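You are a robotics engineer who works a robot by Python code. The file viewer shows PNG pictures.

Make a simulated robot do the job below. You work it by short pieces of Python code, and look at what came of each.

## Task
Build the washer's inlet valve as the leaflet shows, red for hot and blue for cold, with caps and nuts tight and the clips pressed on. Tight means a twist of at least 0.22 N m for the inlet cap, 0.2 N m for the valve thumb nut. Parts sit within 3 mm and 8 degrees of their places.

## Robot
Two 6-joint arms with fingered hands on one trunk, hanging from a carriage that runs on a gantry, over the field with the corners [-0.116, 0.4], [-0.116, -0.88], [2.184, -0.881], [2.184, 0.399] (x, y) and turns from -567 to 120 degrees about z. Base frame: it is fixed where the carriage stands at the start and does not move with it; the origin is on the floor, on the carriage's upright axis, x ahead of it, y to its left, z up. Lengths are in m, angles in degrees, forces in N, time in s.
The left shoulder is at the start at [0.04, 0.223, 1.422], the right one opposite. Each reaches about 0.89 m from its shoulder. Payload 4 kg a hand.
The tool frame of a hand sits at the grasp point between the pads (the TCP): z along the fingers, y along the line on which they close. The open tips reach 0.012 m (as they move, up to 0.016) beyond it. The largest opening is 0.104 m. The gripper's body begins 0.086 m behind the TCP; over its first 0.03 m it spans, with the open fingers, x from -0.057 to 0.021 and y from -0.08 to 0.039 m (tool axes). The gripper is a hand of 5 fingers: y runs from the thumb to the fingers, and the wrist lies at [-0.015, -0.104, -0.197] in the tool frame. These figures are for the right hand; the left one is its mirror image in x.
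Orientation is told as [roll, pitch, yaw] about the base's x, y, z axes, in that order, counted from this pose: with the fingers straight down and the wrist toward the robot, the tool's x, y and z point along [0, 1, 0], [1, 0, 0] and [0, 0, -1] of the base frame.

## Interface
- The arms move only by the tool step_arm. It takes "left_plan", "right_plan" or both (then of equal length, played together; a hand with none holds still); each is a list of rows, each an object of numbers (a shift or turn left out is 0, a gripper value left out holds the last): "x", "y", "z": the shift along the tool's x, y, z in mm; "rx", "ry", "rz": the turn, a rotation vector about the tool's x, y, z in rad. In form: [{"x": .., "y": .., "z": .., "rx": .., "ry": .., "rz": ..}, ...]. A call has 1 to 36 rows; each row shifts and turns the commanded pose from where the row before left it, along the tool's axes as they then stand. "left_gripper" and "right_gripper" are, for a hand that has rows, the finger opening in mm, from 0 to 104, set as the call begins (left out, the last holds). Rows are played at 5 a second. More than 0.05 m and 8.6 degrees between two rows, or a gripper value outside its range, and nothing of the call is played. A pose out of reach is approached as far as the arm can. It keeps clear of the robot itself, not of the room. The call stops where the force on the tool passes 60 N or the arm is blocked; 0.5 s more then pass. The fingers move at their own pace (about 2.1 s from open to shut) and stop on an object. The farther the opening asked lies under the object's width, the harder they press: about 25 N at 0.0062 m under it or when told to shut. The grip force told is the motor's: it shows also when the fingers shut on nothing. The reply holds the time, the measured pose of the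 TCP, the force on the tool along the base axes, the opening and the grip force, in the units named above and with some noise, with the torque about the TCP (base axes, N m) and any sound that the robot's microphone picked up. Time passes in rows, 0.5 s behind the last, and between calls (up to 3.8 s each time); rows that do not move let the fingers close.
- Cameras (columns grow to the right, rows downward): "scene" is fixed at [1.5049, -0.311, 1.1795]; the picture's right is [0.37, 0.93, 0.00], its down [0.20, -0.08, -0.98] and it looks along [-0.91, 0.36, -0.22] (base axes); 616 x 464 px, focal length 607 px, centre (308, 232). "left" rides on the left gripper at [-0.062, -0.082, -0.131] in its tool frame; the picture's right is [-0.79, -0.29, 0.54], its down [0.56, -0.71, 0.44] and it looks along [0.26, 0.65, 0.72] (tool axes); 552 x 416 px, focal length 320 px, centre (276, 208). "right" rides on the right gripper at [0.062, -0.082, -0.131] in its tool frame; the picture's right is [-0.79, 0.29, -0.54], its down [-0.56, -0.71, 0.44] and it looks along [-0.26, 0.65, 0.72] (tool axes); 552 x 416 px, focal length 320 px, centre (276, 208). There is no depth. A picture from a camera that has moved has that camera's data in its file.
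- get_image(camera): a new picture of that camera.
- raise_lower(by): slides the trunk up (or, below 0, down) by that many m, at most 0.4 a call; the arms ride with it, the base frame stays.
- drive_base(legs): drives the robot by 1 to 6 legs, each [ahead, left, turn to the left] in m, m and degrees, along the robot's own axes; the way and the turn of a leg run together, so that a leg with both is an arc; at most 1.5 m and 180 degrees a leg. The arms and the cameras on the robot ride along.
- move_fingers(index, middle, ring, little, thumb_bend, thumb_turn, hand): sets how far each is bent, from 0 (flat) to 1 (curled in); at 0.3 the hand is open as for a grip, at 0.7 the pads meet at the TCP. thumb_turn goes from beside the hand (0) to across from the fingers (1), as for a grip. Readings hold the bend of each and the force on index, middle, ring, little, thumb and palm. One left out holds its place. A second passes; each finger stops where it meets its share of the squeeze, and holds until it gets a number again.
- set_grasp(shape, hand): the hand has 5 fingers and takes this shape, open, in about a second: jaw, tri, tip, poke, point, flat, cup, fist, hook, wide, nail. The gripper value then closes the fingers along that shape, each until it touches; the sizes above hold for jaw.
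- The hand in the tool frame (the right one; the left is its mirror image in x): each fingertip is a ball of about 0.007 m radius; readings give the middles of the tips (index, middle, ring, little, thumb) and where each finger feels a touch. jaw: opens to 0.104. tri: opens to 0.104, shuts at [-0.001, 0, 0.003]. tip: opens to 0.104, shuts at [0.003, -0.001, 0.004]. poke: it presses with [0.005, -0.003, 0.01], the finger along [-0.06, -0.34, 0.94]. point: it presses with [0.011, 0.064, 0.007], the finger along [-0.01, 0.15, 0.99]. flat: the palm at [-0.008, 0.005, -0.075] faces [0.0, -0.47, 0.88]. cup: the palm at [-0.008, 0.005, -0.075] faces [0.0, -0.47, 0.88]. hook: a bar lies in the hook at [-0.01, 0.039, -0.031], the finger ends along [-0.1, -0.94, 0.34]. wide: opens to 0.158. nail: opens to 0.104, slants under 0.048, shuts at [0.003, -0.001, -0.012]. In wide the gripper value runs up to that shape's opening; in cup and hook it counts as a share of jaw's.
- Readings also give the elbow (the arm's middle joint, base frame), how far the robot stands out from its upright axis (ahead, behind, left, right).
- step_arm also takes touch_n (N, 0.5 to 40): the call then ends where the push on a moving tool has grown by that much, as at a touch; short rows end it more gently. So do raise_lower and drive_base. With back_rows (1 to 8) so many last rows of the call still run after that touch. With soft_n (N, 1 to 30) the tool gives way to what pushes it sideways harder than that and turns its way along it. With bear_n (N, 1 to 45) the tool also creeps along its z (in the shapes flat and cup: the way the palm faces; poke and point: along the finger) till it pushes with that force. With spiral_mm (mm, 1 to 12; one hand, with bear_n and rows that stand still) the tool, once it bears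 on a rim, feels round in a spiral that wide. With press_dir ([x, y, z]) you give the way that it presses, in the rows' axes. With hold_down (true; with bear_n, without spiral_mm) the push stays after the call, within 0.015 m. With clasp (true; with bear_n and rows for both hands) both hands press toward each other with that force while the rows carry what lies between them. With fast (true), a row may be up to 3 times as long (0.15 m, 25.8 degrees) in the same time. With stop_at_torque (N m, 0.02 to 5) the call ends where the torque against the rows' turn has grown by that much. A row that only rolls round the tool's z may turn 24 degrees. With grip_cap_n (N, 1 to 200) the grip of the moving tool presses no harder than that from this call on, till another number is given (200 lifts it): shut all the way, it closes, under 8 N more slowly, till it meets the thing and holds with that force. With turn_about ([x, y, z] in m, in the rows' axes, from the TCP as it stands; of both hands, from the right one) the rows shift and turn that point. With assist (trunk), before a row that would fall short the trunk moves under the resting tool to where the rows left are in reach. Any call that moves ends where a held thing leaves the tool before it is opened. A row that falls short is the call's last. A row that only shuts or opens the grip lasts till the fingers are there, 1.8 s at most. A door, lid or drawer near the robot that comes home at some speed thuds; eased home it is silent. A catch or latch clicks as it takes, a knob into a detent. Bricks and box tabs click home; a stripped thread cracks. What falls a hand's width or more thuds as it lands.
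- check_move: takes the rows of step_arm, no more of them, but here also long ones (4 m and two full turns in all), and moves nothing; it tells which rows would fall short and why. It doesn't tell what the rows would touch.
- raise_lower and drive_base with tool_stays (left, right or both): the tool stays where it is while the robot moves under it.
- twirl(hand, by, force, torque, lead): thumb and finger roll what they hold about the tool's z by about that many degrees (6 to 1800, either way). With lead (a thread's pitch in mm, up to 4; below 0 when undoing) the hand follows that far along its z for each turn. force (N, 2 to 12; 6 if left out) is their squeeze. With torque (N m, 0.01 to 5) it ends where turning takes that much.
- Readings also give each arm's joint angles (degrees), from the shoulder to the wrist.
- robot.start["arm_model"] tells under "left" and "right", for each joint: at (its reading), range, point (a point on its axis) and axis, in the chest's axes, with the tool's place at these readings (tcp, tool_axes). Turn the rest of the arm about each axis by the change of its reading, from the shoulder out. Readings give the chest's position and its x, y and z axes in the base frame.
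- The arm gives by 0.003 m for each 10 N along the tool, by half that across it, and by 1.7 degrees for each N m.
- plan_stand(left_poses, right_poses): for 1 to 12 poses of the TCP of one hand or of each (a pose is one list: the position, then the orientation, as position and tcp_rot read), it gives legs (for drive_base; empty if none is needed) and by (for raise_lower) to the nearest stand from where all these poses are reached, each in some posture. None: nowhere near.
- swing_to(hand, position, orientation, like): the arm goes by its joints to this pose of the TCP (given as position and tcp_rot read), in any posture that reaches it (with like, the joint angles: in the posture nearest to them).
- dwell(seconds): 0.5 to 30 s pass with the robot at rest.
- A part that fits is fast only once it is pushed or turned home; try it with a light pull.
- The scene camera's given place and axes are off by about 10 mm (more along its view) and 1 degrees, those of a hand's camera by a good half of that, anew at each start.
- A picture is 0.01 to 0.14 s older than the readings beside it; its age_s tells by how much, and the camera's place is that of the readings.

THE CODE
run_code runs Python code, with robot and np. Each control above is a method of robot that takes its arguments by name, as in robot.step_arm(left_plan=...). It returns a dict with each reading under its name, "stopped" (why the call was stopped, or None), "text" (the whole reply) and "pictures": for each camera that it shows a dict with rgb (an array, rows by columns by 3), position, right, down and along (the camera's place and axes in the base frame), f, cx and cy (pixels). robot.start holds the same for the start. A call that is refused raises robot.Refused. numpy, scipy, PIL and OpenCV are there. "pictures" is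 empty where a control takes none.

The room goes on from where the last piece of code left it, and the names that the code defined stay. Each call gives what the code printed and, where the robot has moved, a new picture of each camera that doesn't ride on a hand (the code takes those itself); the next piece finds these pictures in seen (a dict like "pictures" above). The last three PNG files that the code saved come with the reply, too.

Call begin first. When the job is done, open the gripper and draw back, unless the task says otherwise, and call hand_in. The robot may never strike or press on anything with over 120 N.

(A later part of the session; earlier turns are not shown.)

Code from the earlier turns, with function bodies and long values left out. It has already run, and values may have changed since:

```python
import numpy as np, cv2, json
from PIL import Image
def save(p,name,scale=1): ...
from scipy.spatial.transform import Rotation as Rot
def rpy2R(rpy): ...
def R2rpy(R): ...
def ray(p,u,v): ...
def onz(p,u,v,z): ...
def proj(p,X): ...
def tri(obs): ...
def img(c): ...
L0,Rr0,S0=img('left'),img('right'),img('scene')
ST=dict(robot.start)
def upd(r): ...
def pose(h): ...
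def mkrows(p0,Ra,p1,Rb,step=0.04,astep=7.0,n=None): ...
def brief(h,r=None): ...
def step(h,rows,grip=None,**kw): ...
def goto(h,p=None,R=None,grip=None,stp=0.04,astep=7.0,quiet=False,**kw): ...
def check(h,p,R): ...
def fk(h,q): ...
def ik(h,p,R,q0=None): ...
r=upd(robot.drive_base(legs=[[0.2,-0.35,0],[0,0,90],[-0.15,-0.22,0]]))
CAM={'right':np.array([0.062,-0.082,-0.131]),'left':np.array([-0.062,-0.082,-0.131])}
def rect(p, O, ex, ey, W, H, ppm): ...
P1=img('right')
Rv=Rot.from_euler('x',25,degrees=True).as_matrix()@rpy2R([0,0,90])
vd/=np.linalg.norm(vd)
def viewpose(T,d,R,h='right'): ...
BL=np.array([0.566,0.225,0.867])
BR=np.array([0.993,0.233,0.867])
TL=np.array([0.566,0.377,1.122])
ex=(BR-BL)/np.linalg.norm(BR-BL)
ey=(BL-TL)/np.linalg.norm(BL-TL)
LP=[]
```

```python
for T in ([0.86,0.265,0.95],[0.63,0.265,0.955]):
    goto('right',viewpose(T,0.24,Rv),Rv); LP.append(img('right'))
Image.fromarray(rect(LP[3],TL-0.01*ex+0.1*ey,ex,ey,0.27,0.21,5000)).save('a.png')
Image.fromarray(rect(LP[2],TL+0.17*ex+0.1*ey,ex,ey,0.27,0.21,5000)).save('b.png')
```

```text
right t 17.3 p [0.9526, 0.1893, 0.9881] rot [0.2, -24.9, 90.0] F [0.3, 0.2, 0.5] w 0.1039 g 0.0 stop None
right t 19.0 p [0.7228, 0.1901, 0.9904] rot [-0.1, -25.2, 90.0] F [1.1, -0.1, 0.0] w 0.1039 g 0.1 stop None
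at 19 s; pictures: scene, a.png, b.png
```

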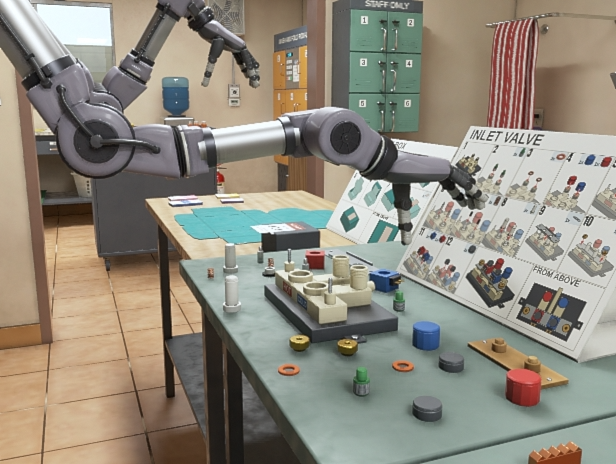

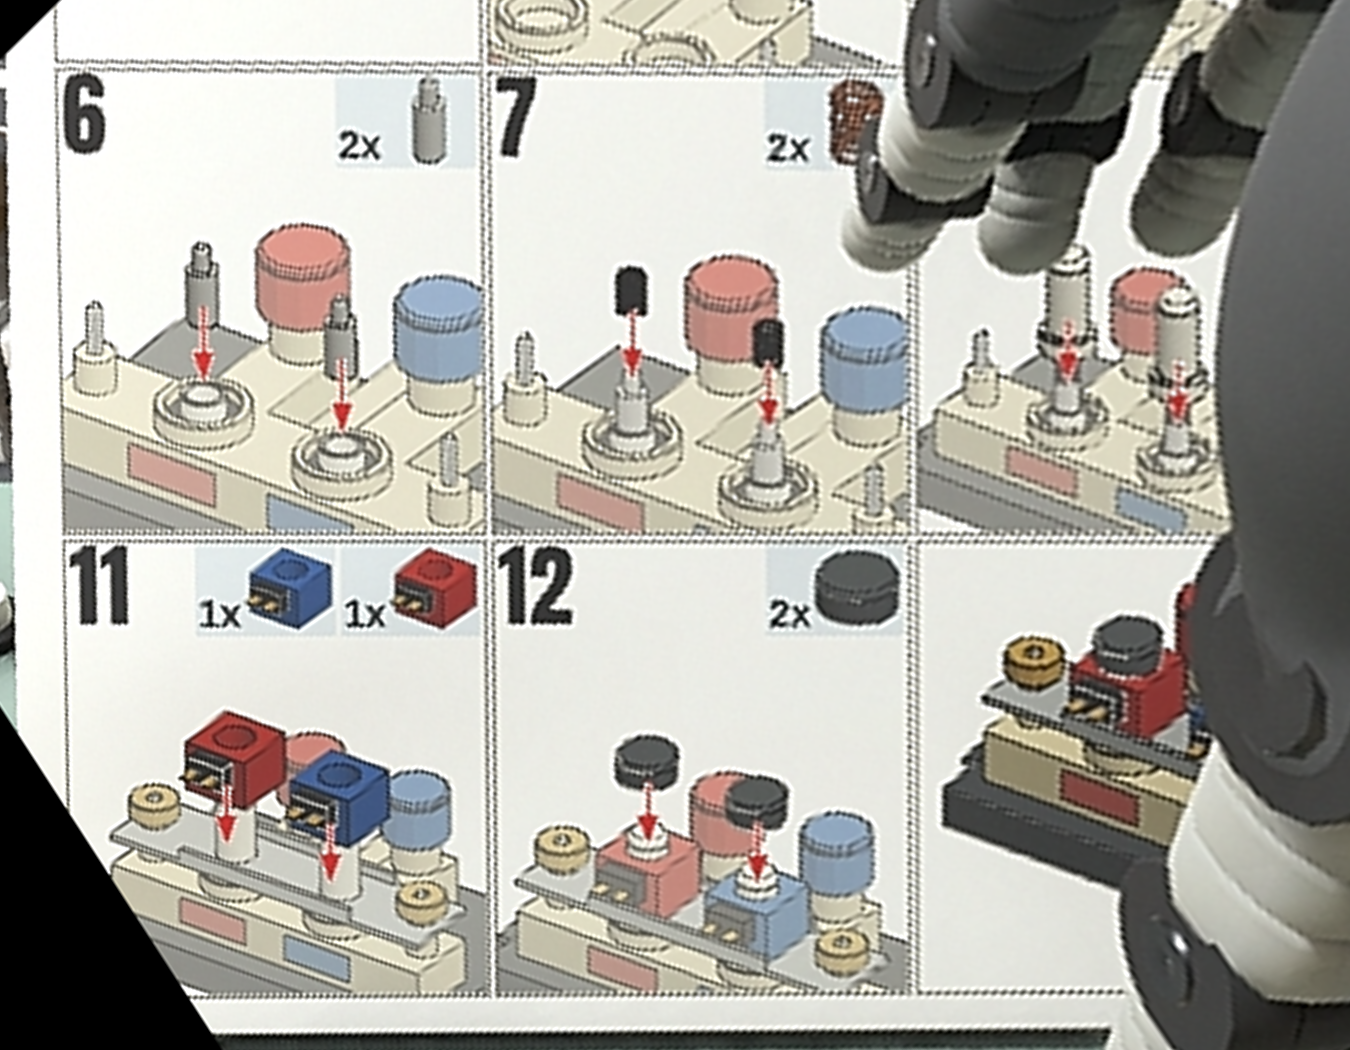

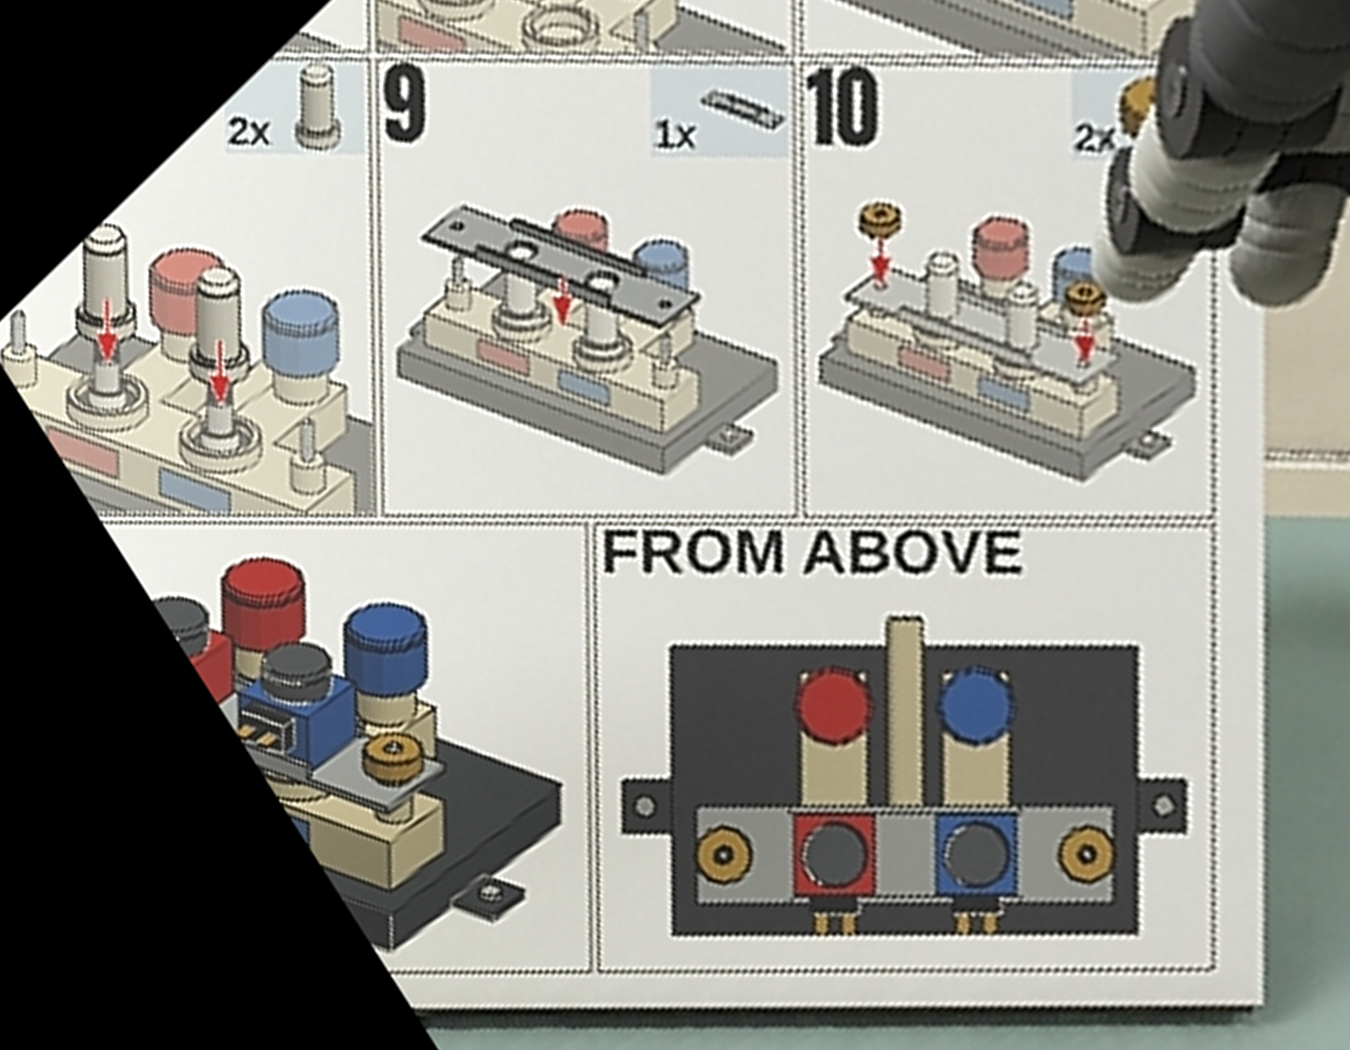

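```python
import time
def shot(h='right',wait=0.5):
    if wait: upd(robot.dwell(seconds=wait))
    p=img(h); p['tcp'],p['R']=pose(h); p['h']=h; p['q']=list(ST[h+'_joint angles'])
    return p
t0=time.time()
goto('right',[0.74,0.05,1.05],[0,-10,90])
SV=[]
for p,rpy in [([0.76,0.03,1.03],[0,0,90]),([0.88,0.03,1.03],[0,0,90]),([1.0,0.02,1.03],[0,0,90]),([1.0,0.1,1.03],[0,0,110]),([0.9,0.1,1.03],[0,0,130]),([0.80,0.08,1.03],[0,0,150]),([0.78,0.0,1.03],[0,0,120]),([0.72,0.02,1.03],[0,0,170])]:
    r=goto('right',p,rpy,quiet=True); s=shot(); SV.append(s); print(r['right_position'],s['tcp'],ST['right_tcp_rot'],'short' in r['text'])
print(time.time()-t0)
def sheet(ps,name,cols=2,scale=1.3):
    ims=[np.array(Image.fromarray(p['rgb'] if isinstance(p,dict) else p).resize((int((p['rgb'] if isinstance(p,dict) else p).shape[1]*scale),int((p['rgb'] if isinstance(p,dict) else p).shape[0]*scale)),Image.LANCZOS)) for p in ps]
    H=max(i.shape[0] for i in ims);W=max(i.shape[1] for i in ims);rows=(len(ims)+cols-1)//cols
    S=np.zeros((rows*H,cols*W,3),np.uint8)
    for k,i in enumerate(ims): S[k//cols*H:k//cols*H+i.shape[0],k%cols*W:k%cols*W+i.shape[1]]=i
    Image.fromarray(S).save(name)
sheet(SV[:4],'a.png');sheet(SV[4:],'b.png')
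```

```text
right t 20.3 p [0.7418, 0.0513, 1.0486] rot [-0.3, -10.2, 90.1] F [0.5, 0.0, -1.2] w 0.1039 g 0.0 stop None
[0.7587, 0.0298, 1.033] [0.7589 0.0298 1.0329] [0.2, 0.1, 89.9] False
[0.879, 0.0275, 1.0268] [0.879  0.0275 1.0269] [0.2, 0.1, 89.9] False
[1.0017, 0.021, 1.0321] [1.0021 0.0213 1.0325] [-0.3, 0.1, 90.0] False
[0.9987, 0.0992, 1.0294] [0.9982 0.1006 1.0299] [0.3, -0.1, 110.2] False
[0.8992, 0.0995, 1.0315] [0.8991 0.0995 1.0316] [0.0, 0.1, 129.9] False
[0.8022, 0.0803, 1.0297] [0.8023 0.0804 1.0298] [-0.1, 0.4, 150.0] False
[0.7783, 0.0007, 1.0287] [0.7786 0.0007 1.0285] [0.0, -0.5, 120.0] False
[0.721, 0.0188, 1.0295] [0.7208 0.0189 1.0293] [0.3, 0.2, 170.0] False
25.39308500289917
at 34 s; pictures: scene, a.png, b.png
```

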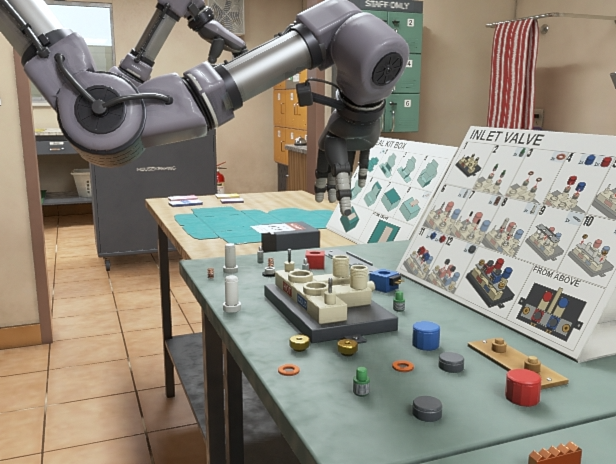

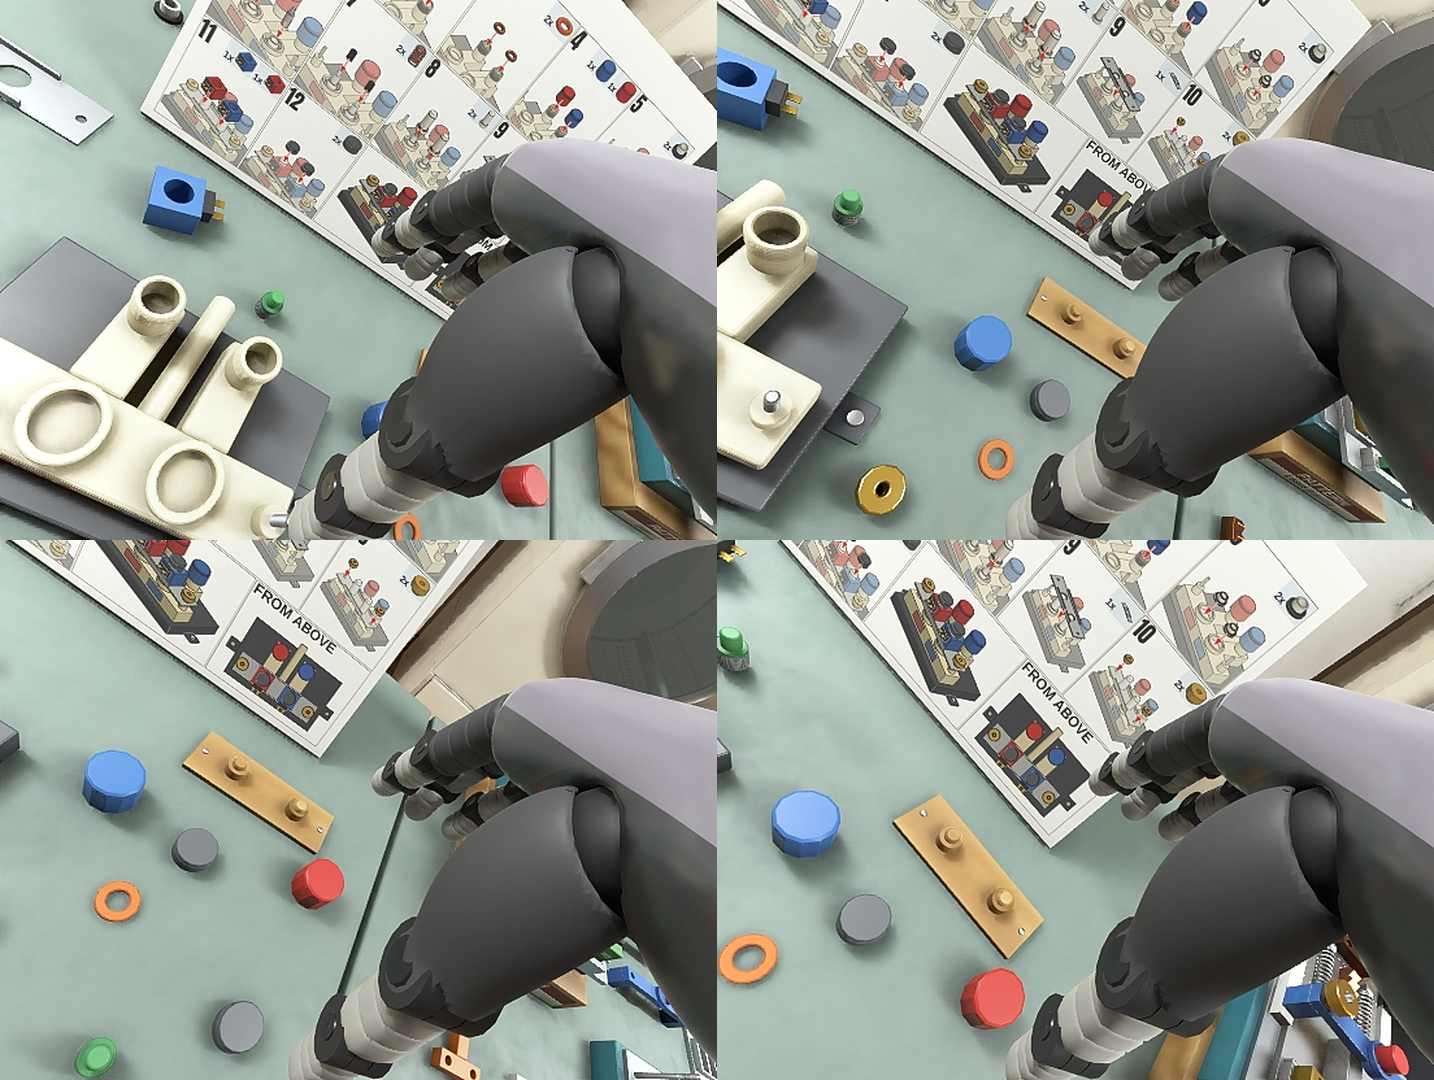

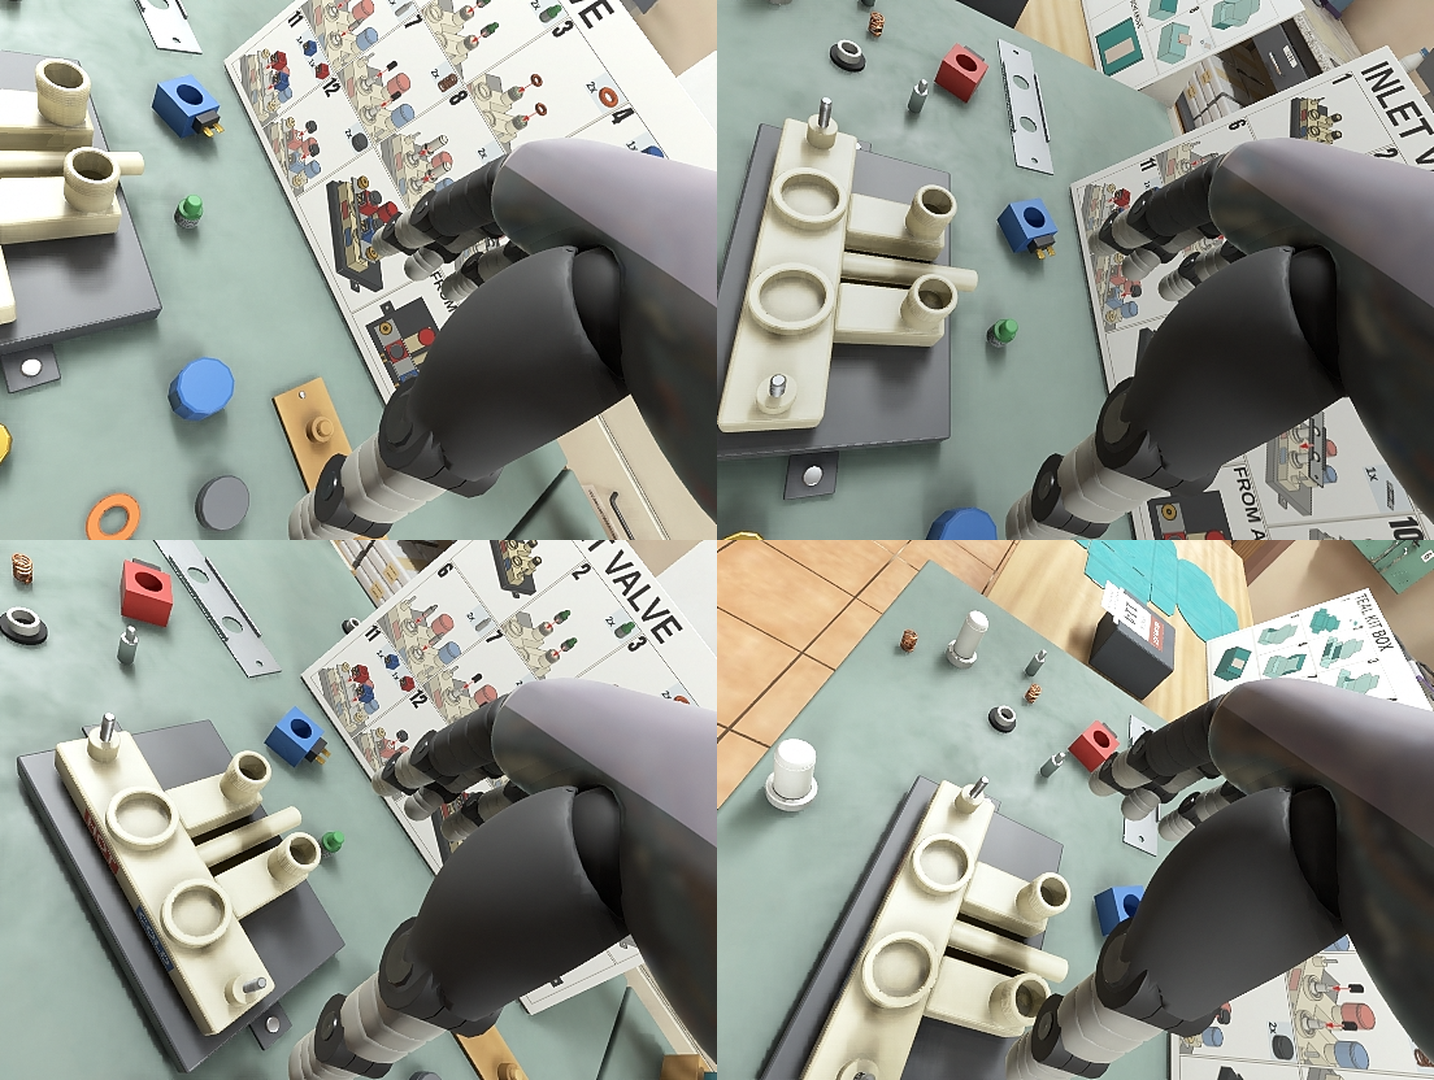

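```python
for p,rpy in [([0.80,-0.06,1.03],[0,0,175]),([0.9,-0.04,1.02],[0,10,150]),([0.98,-0.08,1.0],[0,0,120]),([0.95,-0.08,1.0],[0,12,90]),([0.93,-0.02,1.02],[0,0,60]),([0.85,0.05,1.02],[0,0,40]),([0.84,0.08,1.02],[15,0,70]),([0.84,0.08,1.02],[-15,0,95]),([0.84,0.04,1.03],[0,-22,110]),([0.80,0.0,1.03],[0,18,100])]:
    r=goto('right',p,rpy,quiet=True); s=shot(); SV.append(s); print(r['right_position'],s['tcp'],ST['right_tcp_rot'],'short' in r['text'],s['q'])
sheet(SV[8:14],'a.png',3,1.0);sheet(SV[14:],'b.png',2,1.0)
```

```text
[0.7984, -0.0597, 1.0299] [ 0.7988 -0.06    1.0299] [-0.1, 0.2, 175.0] False [14.3, 39.8, 0.0, 98.8, 78.5, -100.6, -69.3]
[0.9003, -0.0384, 1.0194] [ 0.9001 -0.0383  1.0194] [0.5, 9.7, 150.3] False [16.0, 44.5, 0.0, 89.3, 68.4, -91.8, -57.5]
[0.9791, -0.0809, 1.0005] [ 0.9795 -0.0813  1.0007] [-0.4, 0.1, 119.8] False [-12.3, 69.0, 0.0, 91.9, 91.4, -47.1, -39.7]
[0.9506, -0.0794, 1.0005] [ 0.9501 -0.0806  1.0002] [0.0, 12.0, 89.6] False [-8.0, 57.3, 0.0, 102.4, 51.8, -64.2, 11.2]
[0.9312, -0.0202, 1.0208] [ 0.9311 -0.0201  1.0205] [0.1, 0.1, 60.4] False [1.0, 38.9, 0.0, 103.7, 17.3, -72.2, 39.1]
[0.8487, 0.0504, 1.021] [0.8488 0.0525 1.0205] [0.0, -0.1, 40.1] False [20.1, 11.5, 0.0, 89.5, -16.0, -84.0, 45.8]
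[0.8394, 0.0789, 1.02] [0.8397 0.0791 1.0202] [15.2, -0.3, 69.8] False [16.7, 25.6, 0.0, 92.1, 24.9, -68.8, 25.6]
[0.8415, 0.0793, 1.0199] [0.8415 0.0791 1.0197] [-14.9, 0.7, 95.0] False [20.2, 16.4, 0.0, 90.8, 7.5, -73.1, -10.7]
[0.8387, 0.0411, 1.0305] [0.8404 0.0404 1.029 ] [-0.3, -22.4, 110.2] False [-0.3, 42.0, 0.0, 101.9, 59.3, -40.9, -19.6]
[0.7992, -0.0005, 1.0303] [ 0.799  -0.0005  1.0301] [-0.1, 18.0, 99.7] False [19.8, 20.0, 0.0, 99.5, 23.7, -99.9, -6.1]
at 53 s; pictures: scene, a.png, b.png
```

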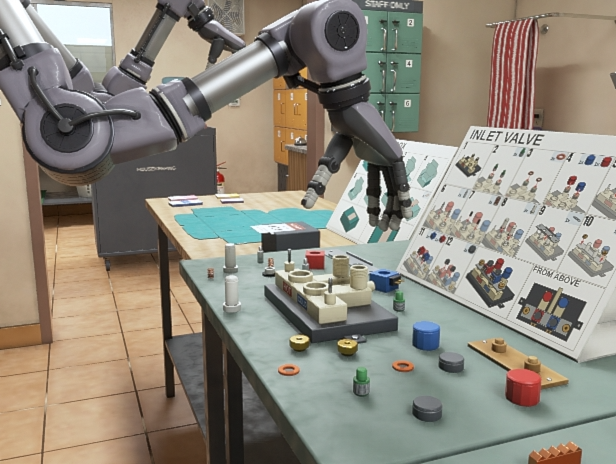

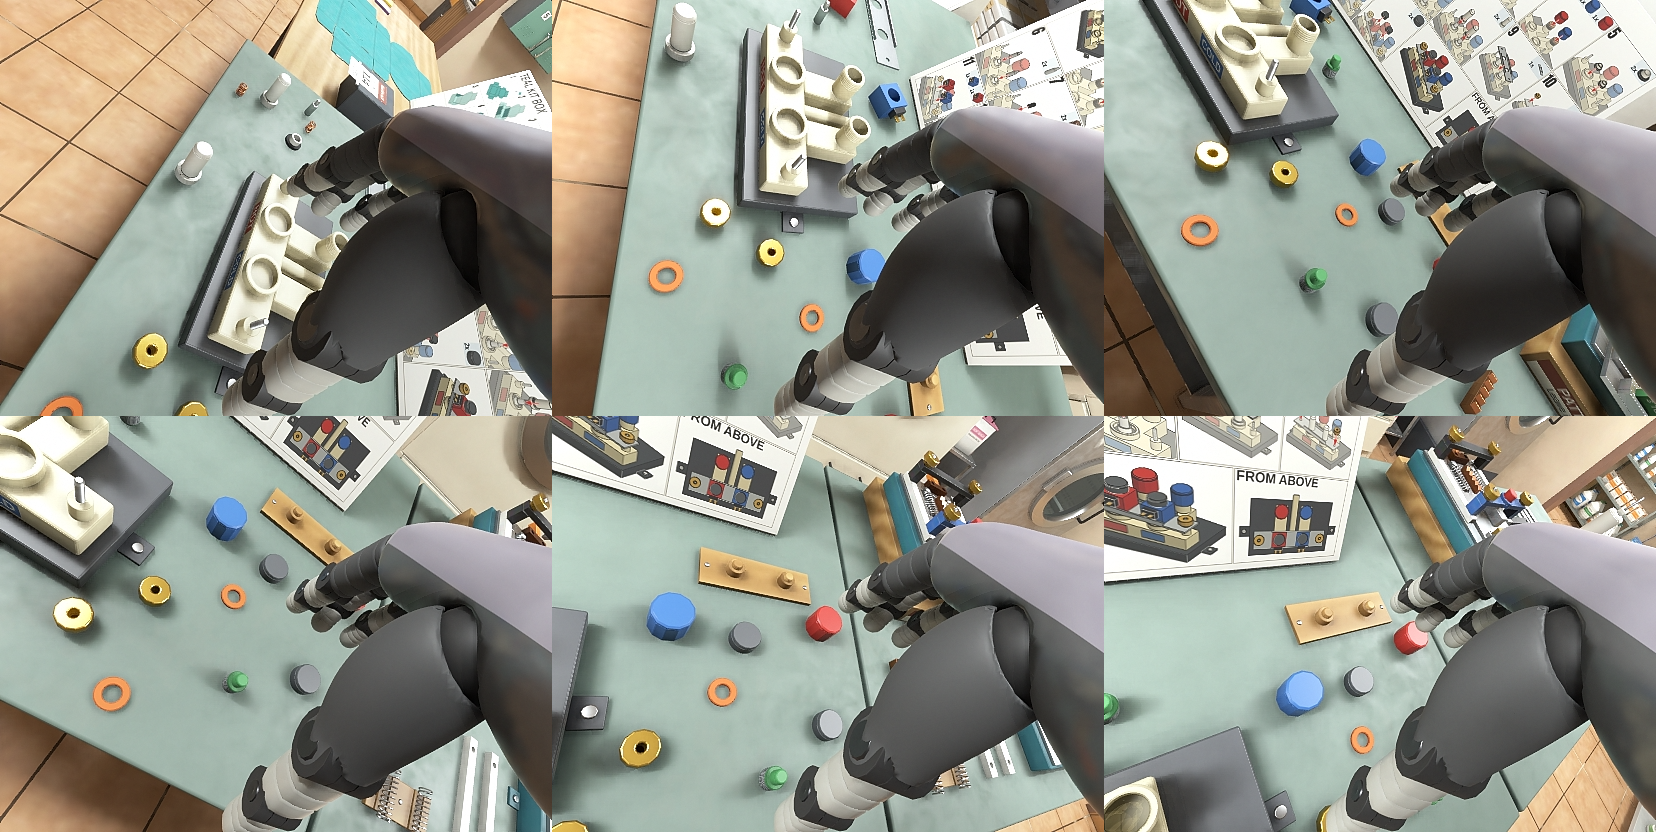

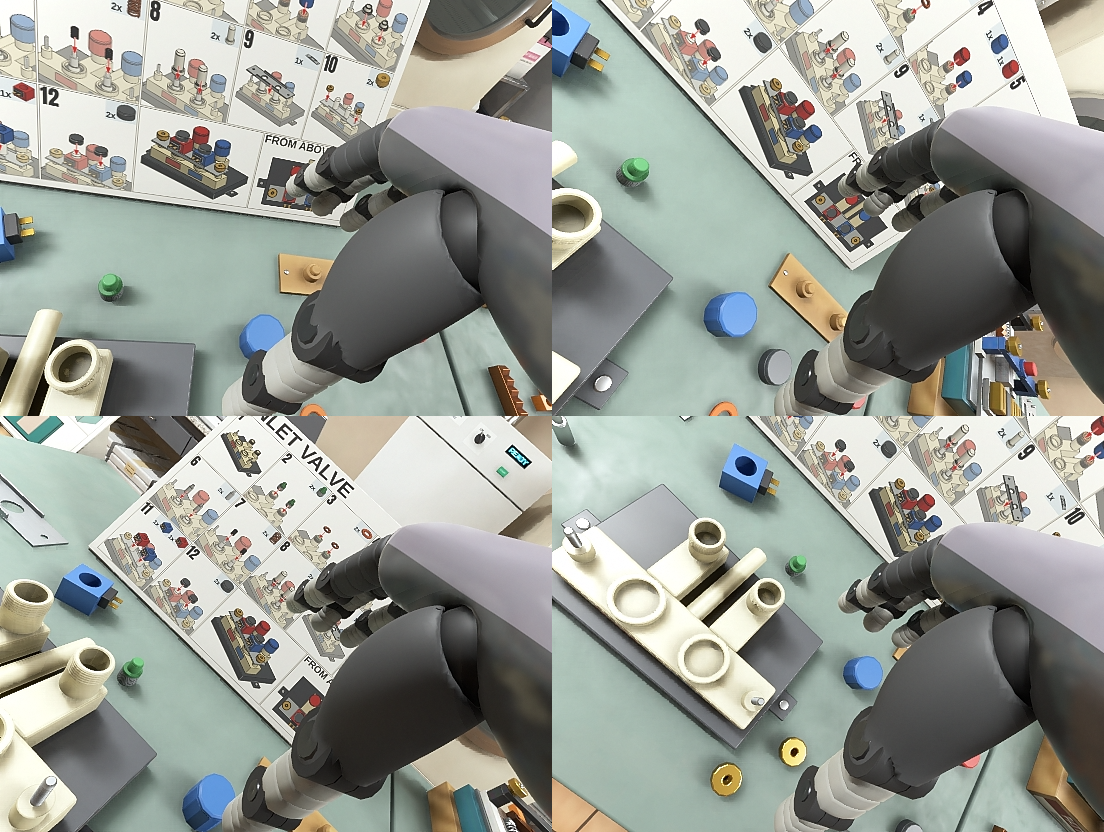

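```python
def Rc(p): return np.array([p['right'],p['down'],p['along']],float).T
Rn=Rot.from_matrix([s['R'].T@Rc(s) for s in SV]).mean().as_matrix()
tn=np.mean([s['R'].T@(s['position']-s['tcp']) for s in SV],0)
print(Rn,tn,np.std([s['R'].T@(s['position']-s['tcp']) for s in SV],0), SV[0]['f'])
NOM={'right':(Rn,tn)}
# hand mask from temporal variance
stack=np.array([s['rgb'] for s in SV]).astype(np.float32)
handpoly=np.array([(280,190),(300,150),(375,112),(400,100),(552,120),(552,416),(490,305),(390,385),(320,400),(305,416),(215,416),(245,345),(290,300),(315,285),(350,235),(305,215)])
maskR=np.full((416,552),255,np.uint8);cv2.fillPoly(maskR,[handpoly],0);maskR=cv2.erode(maskR,np.ones((9,9),np.uint8))
sift=cv2.SIFT_create(nfeatures=4000,contrastThreshold=0.02,enable_precise_upscale=True) if 'enable_precise_upscale' in cv2.SIFT_create.__doc__ else cv2.SIFT_create(nfeatures=4000,contrastThreshold=0.02)
print(cv2.__version__,'enable_precise_upscale' in cv2.SIFT_create.__doc__)
def feats(p,mask):
    g=cv2.cvtColor(p['rgb'],cv2.COLOR_RGB2GRAY)
    k,d=sift.detectAndCompute(g,mask)
    return np.array([x.pt for x in k])+0.5,d,np.array([x.size for x in k])
def rays(p,uv):
    d=np.c_[(uv[:,0]-p['cx'])/p['f'],(uv[:,1]-p['cy'])/p['f'],np.ones(len(uv))]@Rc(p).T
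    return d/np.linalg.norm(d,axis=1)[:,None]
def tracks_of(V,masks,gate=0.012):
    F=[feats(p,m) for p,m in zip(V,masks)]
    par={}
    def find(a):
        while par.setdefault(a,a)!=a: a=par[a]
        return a
    bf=cv2.BFMatcher()
    for i in range(len(V)):
        for j in range(i+1,len(V)):
            ms=[m for m,n in bf.knnMatch(F[i][1],F[j][1],k=2) if m.distance<0.72*n.distance]
            if len(ms)<4: continue
            a=np.array([m.queryIdx for m in ms]);b=np.array([m.trainIdx for m in ms])
            da=rays(V[i],F[i][0][a]);db=rays(V[j],F[j][0][b]);bl=V[j]['position']-V[i]['position']
            n=np.cross(da,db);nn=np.linalg.norm(n,axis=1)+1e-9
            dist=np.abs(n@bl)/nn; ta=np.sum(np.cross(bl[None],db)*n,1)/nn**2
            ok=(dist<gate)&(ta>0.1)&(ta<0.8)&(F[i][2][a]<12)
            for x,y in zip(a[ok],b[ok]): par[find((i,x))]=find((j,y))
    G={}
    for k in list(par): G.setdefault(find(k),[]).append(k)
    T=[]
    for g in G.values():
        if len(g)>=3 and len({i for i,_ in g})==len(g): T.append([(i,F[i][0][x]) for i,x in g])
    return T
TR=tracks_of(SV,[maskR]*len(SV)); print(len(TR),np.bincount([i for t in TR for i,_ in t]))
```

```text
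[[-0.7888 -0.5584 -0.2571]
 [ 0.2886 -0.7056  0.6471]
 [-0.5427  0.4362  0.7177]] [ 0.0611 -0.0818 -0.1308] [0.0009 0.0005 0.0007] 320.5
4.12.0 True
423 [136 162  73 165 150  58  87  32  32  52 132  37  45  90 201 138 145 117]
at 53 s; pictures: none, as the robot has not moved
```

```python
for s in SV: print(1000*(s['R'].T@(s['position']-s['tcp'])), np.degrees(Rot.from_matrix(Rn.T@s['R'].T@Rc(s)).as_rotvec()), s['age_s'])
from scipy.sparse import lil_matrix
def ba(V,TR,sp=0.0003,sr=0.05,fitf=False,x0=None,verbose=True):
    n=len(V);m=len(TR)
    X0=np.array([tri([(V[i],*uv) for i,uv in t])[0] for t in TR])
    oi=np.array([i for t in TR for i,_ in t]);oj=np.array([j for j,t in enumerate(TR) for _ in t]);uv=np.array([u for t in TR for _,u in t])
    Rs=np.array([Rc(p) for p in V]);ts=np.array([p['position'] for p in V]);f=V[0]['f'];c=np.array([V[0]['cx'],V[0]['cy']])
    def res(x):
        g=x[:10];per=x[10:10+6*n].reshape(n,6);X=x[10+6*n:].reshape(m,3)
        R=Rs@Rot.from_rotvec(g[:3]).as_matrix()@Rot.from_rotvec(per[:,:3]).as_matrix()
        t=ts+Rs@g[3:6]+per[:,3:]
        v=np.einsum('kji,kj->ki',R[oi],X[oj]-t[oi]);xy=v[:,:2]/v[:,2:]
        r2=(xy**2).sum(1)[:,None]
        e=(f+g[6])*xy*(1+g[7]*r2)+c+g[8:10]-uv
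        pr=1e-3 if fitf else 1e3
        return np.r_[e.ravel()/0.3,(per[:,:3]/np.radians(sr)).ravel(),(per[:,3:]/sp).ravel(),g[6]*pr,g[7]*pr*100,g[8:10]*(pr if not fitf else 0.5)]
    x=np.r_[np.zeros(10+6*n),X0.ravel()]
    S=lil_matrix((2*len(oi)+6*n+4,len(x)),dtype=int)
    for k in range(len(oi)):
        S[2*k:2*k+2,:10]=1;S[2*k:2*k+2,10+6*oi[k]:16+6*oi[k]]=1;S[2*k:2*k+2,10+6*n+3*oj[k]:13+6*n+3*oj[k]]=1
    b=2*len(oi)
    for i in range(n):
        for a in range(3): S[b+3*i+a,10+6*i+a]=1;S[b+3*n+3*i+a,13+6*i+a]=1
    for a in range(4): S[b+6*n+a,6+a]=1
    from scipy.optimize._numdiff import approx_derivative,group_columns
    import scipy.sparse as sps, scipy.sparse.linalg as spl
    S=S.tocsr();gr=group_columns(S)
    for it in range(15):
        r=res(x);J=approx_derivative(res,x,sparsity=(S,gr),abs_step=1e-6).tocsr()
        e=np.linalg.norm(r[:b].reshape(-1,2),axis=1);w=np.ones(len(r));w[:b]=np.repeat(1/(1+(e/(2.0 if it>3 else 10))**2),2)
        H=(J.T@sps.diags(w)@J).tocsc();H=H+sps.diags(H.diagonal()*1e-7+1e-6)
        x=x-spl.spsolve(H,J.T@(w*r))
    e=np.linalg.norm(res(x)[:b].reshape(-1,2),axis=1)*0.3
    per=x[10:10+6*n].reshape(n,6)
    if verbose:
        print('rot deg',np.degrees(x[:3]),'t mm',x[3:6]*1000,'df,k1,dc',x[6:10],'med px',np.median(e),'frac<1',np.mean(e<1))
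        print('per rot rms',np.degrees(per[:,:3].std(0)),'per t rms',per[:,3:].std(0)*1000)
    return x[:10],per,x[10+6*n:].reshape(m,3),e
g,per,X,e=ba(SV,TR)
g2,per2,X2,e2=ba(SV,TR,sp=0.001,sr=0.2)
g3,per3,X3,e3=ba(SV,TR,sp=0.001,sr=0.2,fitf=True)
print(np.c_[np.degrees(per2[:,:3]),per2[:,3:]*1000])
```

```text
[  63.1151  -81.6383 -130.8382] [-0.0341 -0.0319 -0.1082] 0.097
[  61.0163  -81.335  -131.0461] [-0.0418  0.0155 -0.0225] 0.105
[  61.2156  -81.328  -130.8806] [ 0.0741 -0.0275  0.0448] 0.113
[  60.874   -82.2622 -131.2268] [-0.1501 -0.0981  0.0423] 0.12
[  61.4776  -82.1714 -129.7568] [ 0.016   0.0008 -0.0136] 0.094
[  60.648   -81.6755 -131.239 ] [ 0.061  -0.1002  0.0369] 0.101
[  60.2397  -81.3892 -132.0153] [-0.0538 -0.1297 -0.0051] 0.11
[  60.5356  -81.9889 -130.4994] [ 0.0455  0.0388 -0.0486] 0.121
[  60.575   -82.2631 -129.6196] [ 0.1042  0.0513 -0.0727] 0.095
[  62.1199  -81.1876 -131.3695] [0.1066 0.091  0.0675] 0.12
[  60.6583  -81.5861 -131.4845] [-0.0138 -0.0359  0.0809] 0.113
[  59.7362  -81.1559 -130.1713] [ 0.0595 -0.0524  0.0587] 0.122
[  61.8836  -82.4077 -131.0486] [ 0.0935 -0.0458  0.0889] 0.098
[  61.6183  -83.1927 -130.6454] [-0.0887  0.2357 -0.027 ] 0.105
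[  59.7049  -82.3157 -131.8931] [-0.0839 -0.0409 -0.0197] 0.114
[  62.2542  -81.3955 -129.7852] [-0.1103  0.1762  0.0413] 0.123
[  60.4314  -81.3716 -130.8778] [ 0.0756 -0.0261 -0.0739] 0.098
[  62.1697  -81.6955 -130.4424] [-0.0596 -0.0207 -0.07  ] 0.092
rot deg [-0.1953 -0.2264 -0.6753] t mm [-4.7203  0.7482  3.3258] df,k1,dc [-0. -0.  0. -0.] med px 0.1585982119754255 frac<1 0.92170626349892
per rot rms [0.055  0.0456 0.0261] per t rms [0.3921 0.2217 0.28  ]
rot deg [-0.1391 -0.2605 -0.6935] t mm [-4.7371  1.2129  3.7886] df,k1,dc [ 0. -0.  0.  0.] med px 0.156915033001857 frac<1 0.9227861771058316
per rot rms [0.0914 0.0782 0.0563] per t rms [0.5913 0.4293 0.5418]
rot deg [-0.1207 -0.2404 -0.7066] t mm [-4.5729  1.2741  4.1634] df,k1,dc [-0.9252 -0.0022  0.1365  0.0793] med px 0.1571484413914405 frac<1 0.9233261339092873
per rot rms [0.0863 0.0841 0.0611] per t rms [0.6148 0.425  0.5302]
[[-0.1349  0.0303  0.0099  1.1163  0.185   0.3135]
 [ 0.0395 -0.0168 -0.0321  0.4156  0.0672  0.5064]
 [-0.0767 -0.0435 -0.0546  0.2275 -0.0472  0.137 ]
 [ 0.1276  0.0963 -0.0614 -0.3971 -0.0101 -1.31  ]
 [ 0.0292  0.0044 -0.0397  0.2307 -0.3039 -0.3137]
 [-0.0602  0.0144  0.0507 -0.083  -0.1395 -0.2096]
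 [-0.0062  0.0671 -0.0077 -0.1105 -0.2787 -0.1608]
 [ 0.0105 -0.0561  0.0055 -0.6571  0.2289  0.0439]
 [-0.1457  0.1382  0.0083 -0.417  -0.9377  0.2357]
 [-0.0288 -0.0899  0.0409  1.5689  0.283   0.0804]
 [ 0.0243  0.0395 -0.0609 -0.4268 -0.163  -0.5566]
 [ 0.0574 -0.1533 -0.0138 -0.1628  0.1149  1.0983]
 [-0.101   0.1193  0.0256 -0.3653  0.3252 -0.4548]
 [ 0.2522  0.0071  0.1779 -0.2139 -0.7733 -0.5902]
 [-0.0491  0.0123  0.0032 -0.7689  0.5295 -0.2613]
 [ 0.028  -0.0538 -0.0003 -0.4858  0.4149  0.7368]
 [ 0.0264 -0.1402  0.0274 -0.0281 -0.3606  0.2266]
 [ 0.0076  0.0248 -0.0789  0.5573  0.8654  0.4784]]
at 53 s; pictures: none, as the robot has not moved
```

```python
Q=[]
for k in range(10):
    s=shot(); Q.append(s)
g0=cv2.cvtColor(Q[0]['rgb'],cv2.COLOR_RGB2GRAY).astype(np.float32)[0:330,0:280]
for s in Q:
    g1=cv2.cvtColor(s['rgb'],cv2.COLOR_RGB2GRAY).astype(np.float32)[0:330,0:280]
    sh=cv2.phaseCorrelate(g0,g1)[0]
    print(s['tcp'],np.round(R2rpy(s['R']),2),s['position'],np.degrees(Rot.from_matrix(Rc(Q[0]).T@Rc(s)).as_rotvec()),np.round(sh,2),s['q'])
print(ST['t'])
```

```text
[ 0.799  -0.0005  1.03  ] [-0.1 18.  99.7] [ 0.7438 -0.048   1.1792] [ 0.  0. -0.] [0. 0.] [19.8, 20.0, 0.0, 99.6, 23.7, -99.9, -6.1]
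[ 0.7991 -0.0005  1.03  ] [-0.1 18.  99.7] [ 0.7438 -0.048   1.1793] [ 0.0006  0.0074 -0.0006] [-0.04 -0.02] [19.8, 20.0, 0.0, 99.6, 23.7, -99.9, -6.1]
[ 0.7991 -0.0005  1.0301] [-0.1 18.  99.7] [ 0.7438 -0.048   1.1793] [0.0001 0.0099 0.0009] [-0.08 -0.02] [19.8, 20.0, 0.0, 99.6, 23.7, -99.9, -6.1]
[ 0.7991 -0.0005  1.0301] [-0.1 18.  99.7] [ 0.7438 -0.048   1.1793] [0.0001 0.0074 0.0015] [-0.07 -0.03] [19.8, 20.0, 0.0, 99.6, 23.7, -99.9, -6.0]
[ 0.7991 -0.0005  1.0301] [-0.1 18.  99.7] [ 0.7438 -0.048   1.1793] [0.0001 0.0074 0.0015] [-0.05 -0.01] [19.8, 20.0, 0.0, 99.5, 23.7, -99.9, -6.0]
[ 0.7991 -0.0005  1.0301] [-0.1 18.  99.7] [ 0.7438 -0.048   1.1793] [ 0.0006  0.0074 -0.0006] [-0.06 -0.02] [19.8, 20.0, 0.0, 99.6, 23.7, -99.9, -6.1]
[ 0.7991 -0.0005  1.0301] [-0.1 18.  99.7] [ 0.7438 -0.048   1.1793] [0.0001 0.0074 0.0015] [-0.06 -0.01] [19.8, 20.0, 0.0, 99.6, 23.7, -99.9, -6.0]
[ 0.7991 -0.0005  1.0301] [-0.1 18.  99.7] [ 0.7438 -0.048   1.1793] [0.0001 0.0074 0.0015] [-0.07  0.01] [19.8, 20.0, 0.0, 99.6, 23.7, -99.9, -6.1]
[ 0.7991 -0.0005  1.0301] [-0.1 18.  99.7] [ 0.7438 -0.048   1.1793] [0.0001 0.0074 0.0015] [-0.05 -0.01] [19.8, 20.0, 0.0, 99.6, 23.7, -99.9, -6.0]
[ 0.7991 -0.0005  1.0301] [-0.1 18.  99.7] [ 0.7438 -0.048   1.1793] [0.0001 0.0074 0.0015] [-0.06 -0.01] [19.8, 20.0, 0.0, 99.6, 23.7, -99.9, -6.0]
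58.0
at 58 s; pictures: scene
```

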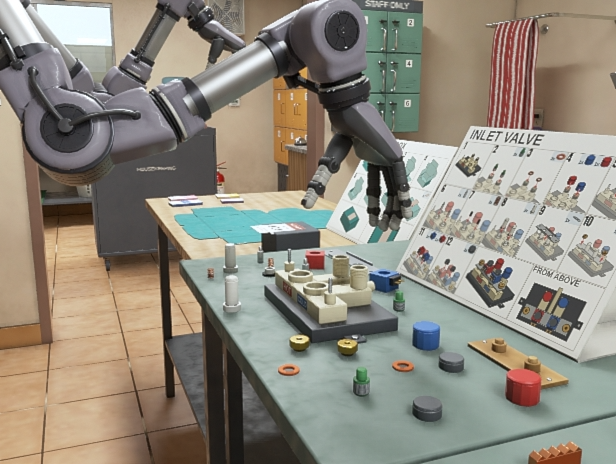

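```python
def fromtcp(s,h='right',a=1.0):
    Rn,tn=NOM[h];p=dict(s);R=s['R']@Rn
    R=Rc(s)@Rot.from_rotvec(a*Rot.from_matrix(Rc(s).T@R).as_rotvec()).as_matrix()
    p['position']=a*(s['tcp']+s['R']@tn)+(1-a)*s['position'];p['right'],p['down'],p['along']=R.T
    return p
for a in (0,0.5,1.0,1.5):
    print(a);V=[fromtcp(s,a=a) for s in SV]
    g,per,X,e=ba(V,TR,sp=0.00005,sr=0.01)
    g,per,X,e=ba(V,TR,sp=0.0005,sr=0.08)
```

```text
0
rot deg [-0.29   -0.231  -0.6399] t mm [-4.539  -0.0111  2.7748] df,k1,dc [ 0. -0.  0. -0.] med px 0.21544198353683122 frac<1 0.906047516198704
per rot rms [0.04   0.0366 0.0132] per t rms [0.1611 0.0777 0.1139]
rot deg [-0.1839 -0.2352 -0.6952] t mm [-4.7599  0.8532  3.5146] df,k1,dc [-0. -0.  0. -0.] med px 0.15769502727037948 frac<1 0.9211663066954644
per rot rms [0.0559 0.0483 0.0309] per t rms [0.4589 0.2746 0.3448]
0.5
rot deg [-0.2132 -0.2028 -0.6673] t mm [-4.469   0.2605  2.6452] df,k1,dc [-0. -0.  0. -0.] med px 0.18611125116629157 frac<1 0.9146868250539957
per rot rms [0.0317 0.025  0.0092] per t rms [0.0971 0.0662 0.1015]
rot deg [-0.1729 -0.23   -0.7031] t mm [-4.3443  0.7101  3.0801] df,k1,dc [-0. -0.  0.  0.] med px 0.15517733100348757 frac<1 0.92170626349892
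per rot rms [0.0403 0.0348 0.0361] per t rms [0.2916 0.2511 0.28  ]
1.0
rot deg [-0.1324 -0.1714 -0.6957] t mm [-4.3592  0.5092  2.4683] df,k1,dc [-0. -0.  0. -0.] med px 0.2042506794554002 frac<1 0.9146868250539957
per rot rms [0.0366 0.033  0.0152] per t rms [0.1027 0.1035 0.1268]
rot deg [-0.1608 -0.2252 -0.7119] t mm [-3.9339  0.5621  2.6619] df,k1,dc [-0. -0.  0.  0.] med px 0.1574929860985284 frac<1 0.9200863930885529
per rot rms [0.041  0.0353 0.054 ] per t rms [0.2801 0.4011 0.3301]
1.5
rot deg [-0.0508 -0.119  -0.7215] t mm [-4.3833  0.7991  2.3521] df,k1,dc [-0. -0. -0.  0.] med px 0.2707507386014618 frac<1 0.8979481641468683
per rot rms [0.0501 0.0511 0.0237] per t rms [0.1684 0.1495 0.1713]
rot deg [-0.1481 -0.2223 -0.7215] t mm [-3.5326  0.4104  2.2905] df,k1,dc [-0. -0.  0.  0.] med px 0.15923526070951677 frac<1 0.9211663066954644
per rot rms [0.0585 0.0496 0.0755] per t rms [0.4246 0.6076 0.4527]
at 58 s; pictures: none, as the robot has not moved
```

```python
V=[fromtcp(s,a=0.55) for s in SV]
g,per,X,e=ba(V,TR,sp=0.0004,sr=0.06)
CAL={'right':g[:6].copy()}
def applycal(p,g,per=None):
    q=dict(p);R=Rc(p);t=p['position']+R@g[3:6];R=R@Rot.from_rotvec(g[:3]).as_matrix()
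    if per is not None: R=R@Rot.from_rotvec(per[:3]).as_matrix();t=t+per[3:]
    q['position']=t;q['right'],q['down'],q['along']=R.T
    return q
SVc=[applycal(v,g,pp) for v,pp in zip(V,per)]
def cam(h='right',wait=0.5):
    s=shot(h,wait); p=fromtcp(s,h,0.55); q=applycal(p,CAL[h]); q['raw']=s
    # fused tool pose
    Rn,tn=NOM[h]; q['Rf']=Rc(p)@Rn.T; q['pf']=p['position']-q['Rf']@tn
    return q
from PIL import ImageDraw
def top(p,c,W,H=None,ppm=5000,grid=0.01):
    H=H or W;O=np.array([c[0]-W/2,c[1]+H/2,c[2]])
    im=Image.fromarray(rect(p,O,[1,0,0],[0,-1,0],W,H,ppm));d=ImageDraw.Draw(im)
    if grid:
        for x in np.arange(np.ceil(O[0]/grid),np.floor((O[0]+W)/grid)+1)*grid:
            u=(x-O[0])*ppm;d.line([(u,0),(u,8)],fill=(255,0,0));d.text((u-9,9),f'{x*1000:.0f}',fill=(255,0,0))
        for y in np.arange(np.ceil((O[1]-H)/grid),np.floor(O[1]/grid)+1)*grid:
            v=(O[1]-y)*ppm;d.line([(0,v),(8,v)],fill=(255,0,0));d.text((10,v-5),f'{y*1000:.0f}',fill=(255,0,0))
    return np.array(im)
o=1.3
print('inlet H',tri([(SVc[0],157/o,294/o),(SVc[4],63/o,76/o),(SVc[5],(935-717)/o,201/o),(SVc[6],252/o,(769-540)/o),(SVc[7],(1053-717)/o,(890-540)/o)]))
print('inlet C',tri([(SVc[0],259/o,357/o),(SVc[4],92/o,164/o),(SVc[5],(935-717)/o,294/o),(SVc[6],302/o,(851-540)/o)]))
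print('well H',tri([(SVc[0],62/o,420/o),(SVc[5],(807-717)/o,192/o),(SVc[6],141/o,(815-540)/o),(SVc[7],(944-717)/o,(859-540)/o)]))
print('well C',tri([(SVc[0],185/o,481/o),(SVc[5],(791-717)/o,296/o),(SVc[6],197/o,(912-540)/o),(SVc[7],(900-717)/o,(968-540)/o)]))
print('stud H',tri([(SVc[5],(825-717)/o,101/o),(SVc[6],109/o,(717-540)/o),(SVc[7],(986-717)/o,(780-540)/o)]))
print('stud C',tri([(SVc[5],(778-717)/o,380/o),(SVc[6],262/o,(984-540)/o),(SVc[1],(771-717)/o,398/o)]))
print('washer',tri([(SVc[1],(996-717)/o,459/o),(SVc[2],117/o,(901-540)/o),(SVc[4],113/o,517/o)]))
```

```text
rot deg [-0.1741 -0.2233 -0.6969] t mm [-4.3259  0.6696  2.9866] df,k1,dc [-0. -0.  0. -0.] med px 0.15574407407117563 frac<1 0.9211663066954644
per rot rms [0.035  0.0298 0.0335] per t rms [0.2627 0.2315 0.2594]
inlet H (array([0.6754, 0.0498, 0.932 ]), [1.5, 0.3, 1.1, 1.6, 0.5])
inlet C (array([0.74  , 0.0496, 0.9331]), [0.6, 0.6, 0.5, 0.6])
well H (array([ 0.6761, -0.0187,  0.9142]), [1.1, 1.0, 0.8, 0.3])
well C (array([ 0.7409, -0.0181,  0.9121]), [0.6, 0.6, 0.3, 0.3])
stud H (array([ 0.6282, -0.0177,  0.9413]), [0.8, 0.2, 0.9])
stud C (array([ 0.7912, -0.0178,  0.9412]), [0.3, 0.1, 0.3])
washer (array([0.9192, 0.0229, 0.8614]), [0.3, 0.5, 0.7])
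at 58 s; pictures: none, as the robot has not moved
```

```python
from scipy.ndimage import map_coordinates, gaussian_filter
def crop(p,X,half=0.03,size=400,circles=(),lines=()):
    # virtual camera looking at X, upright (world z up)
    X=np.array(X,float);a=X-p['position'];d=np.linalg.norm(a);a/=d
    r=np.cross(a,[0,0,1.]);r/=np.linalg.norm(r);dn=np.cross(a,r)
    O=X-half*r-half*dn;ppm=size/(2*half)
    im=Image.fromarray(rect(p,O,r,dn,2*half+1e-9,2*half+1e-9,ppm));dr=ImageDraw.Draw(im)
    vc=dict(position=p['position'],right=r,down=dn,along=a,f=ppm*d,cx=size/2,cy=size/2)
    for c in circles:
        t=np.linspace(0,2*np.pi,40,endpoint=False)
        uv=proj(vc,np.c_[c[0]+c[3]*np.cos(t),c[1]+c[3]*np.sin(t),np.full(40,c[2])])
        for u,v in uv: dr.ellipse([u-1,v-1,u+1,v+1],fill=(255,0,255) if len(c)<5 else c[4])
    for l in lines:
        dr.line([tuple(x) for x in proj(vc,np.array(l))],fill=(0,255,255))
    return np.array(im)
def visible(p,X,m=12,mask=None):
    u,v=proj(p,X)
    if (np.array(X)-p['position'])@p['along']<0.03: return False
    if not(m<u<552-m and m<v<416-m): return False
    return True if mask is None else mask[int(v),int(u)]>0
ims=[]
for X_,cs in [((0.6754,0.0498,0.932),[0.0135,0.009]),((0.7409,-0.018,0.913),[0.0205,0.0155])]:
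    vs=[p for p in SVc if visible(p,X_,30,maskR)][:4]
    ims+=[crop(p,X_,0.03,380,[(*X_,r) for r in cs]) for p in vs]
sheet(ims,'a.png',4,1)
Image.fromarray(top(SVc[17],(0.71,0.02,0.913),0.26,0.18)).save('b.png')
```

```text
at 58 s; pictures: a.png, b.png
```

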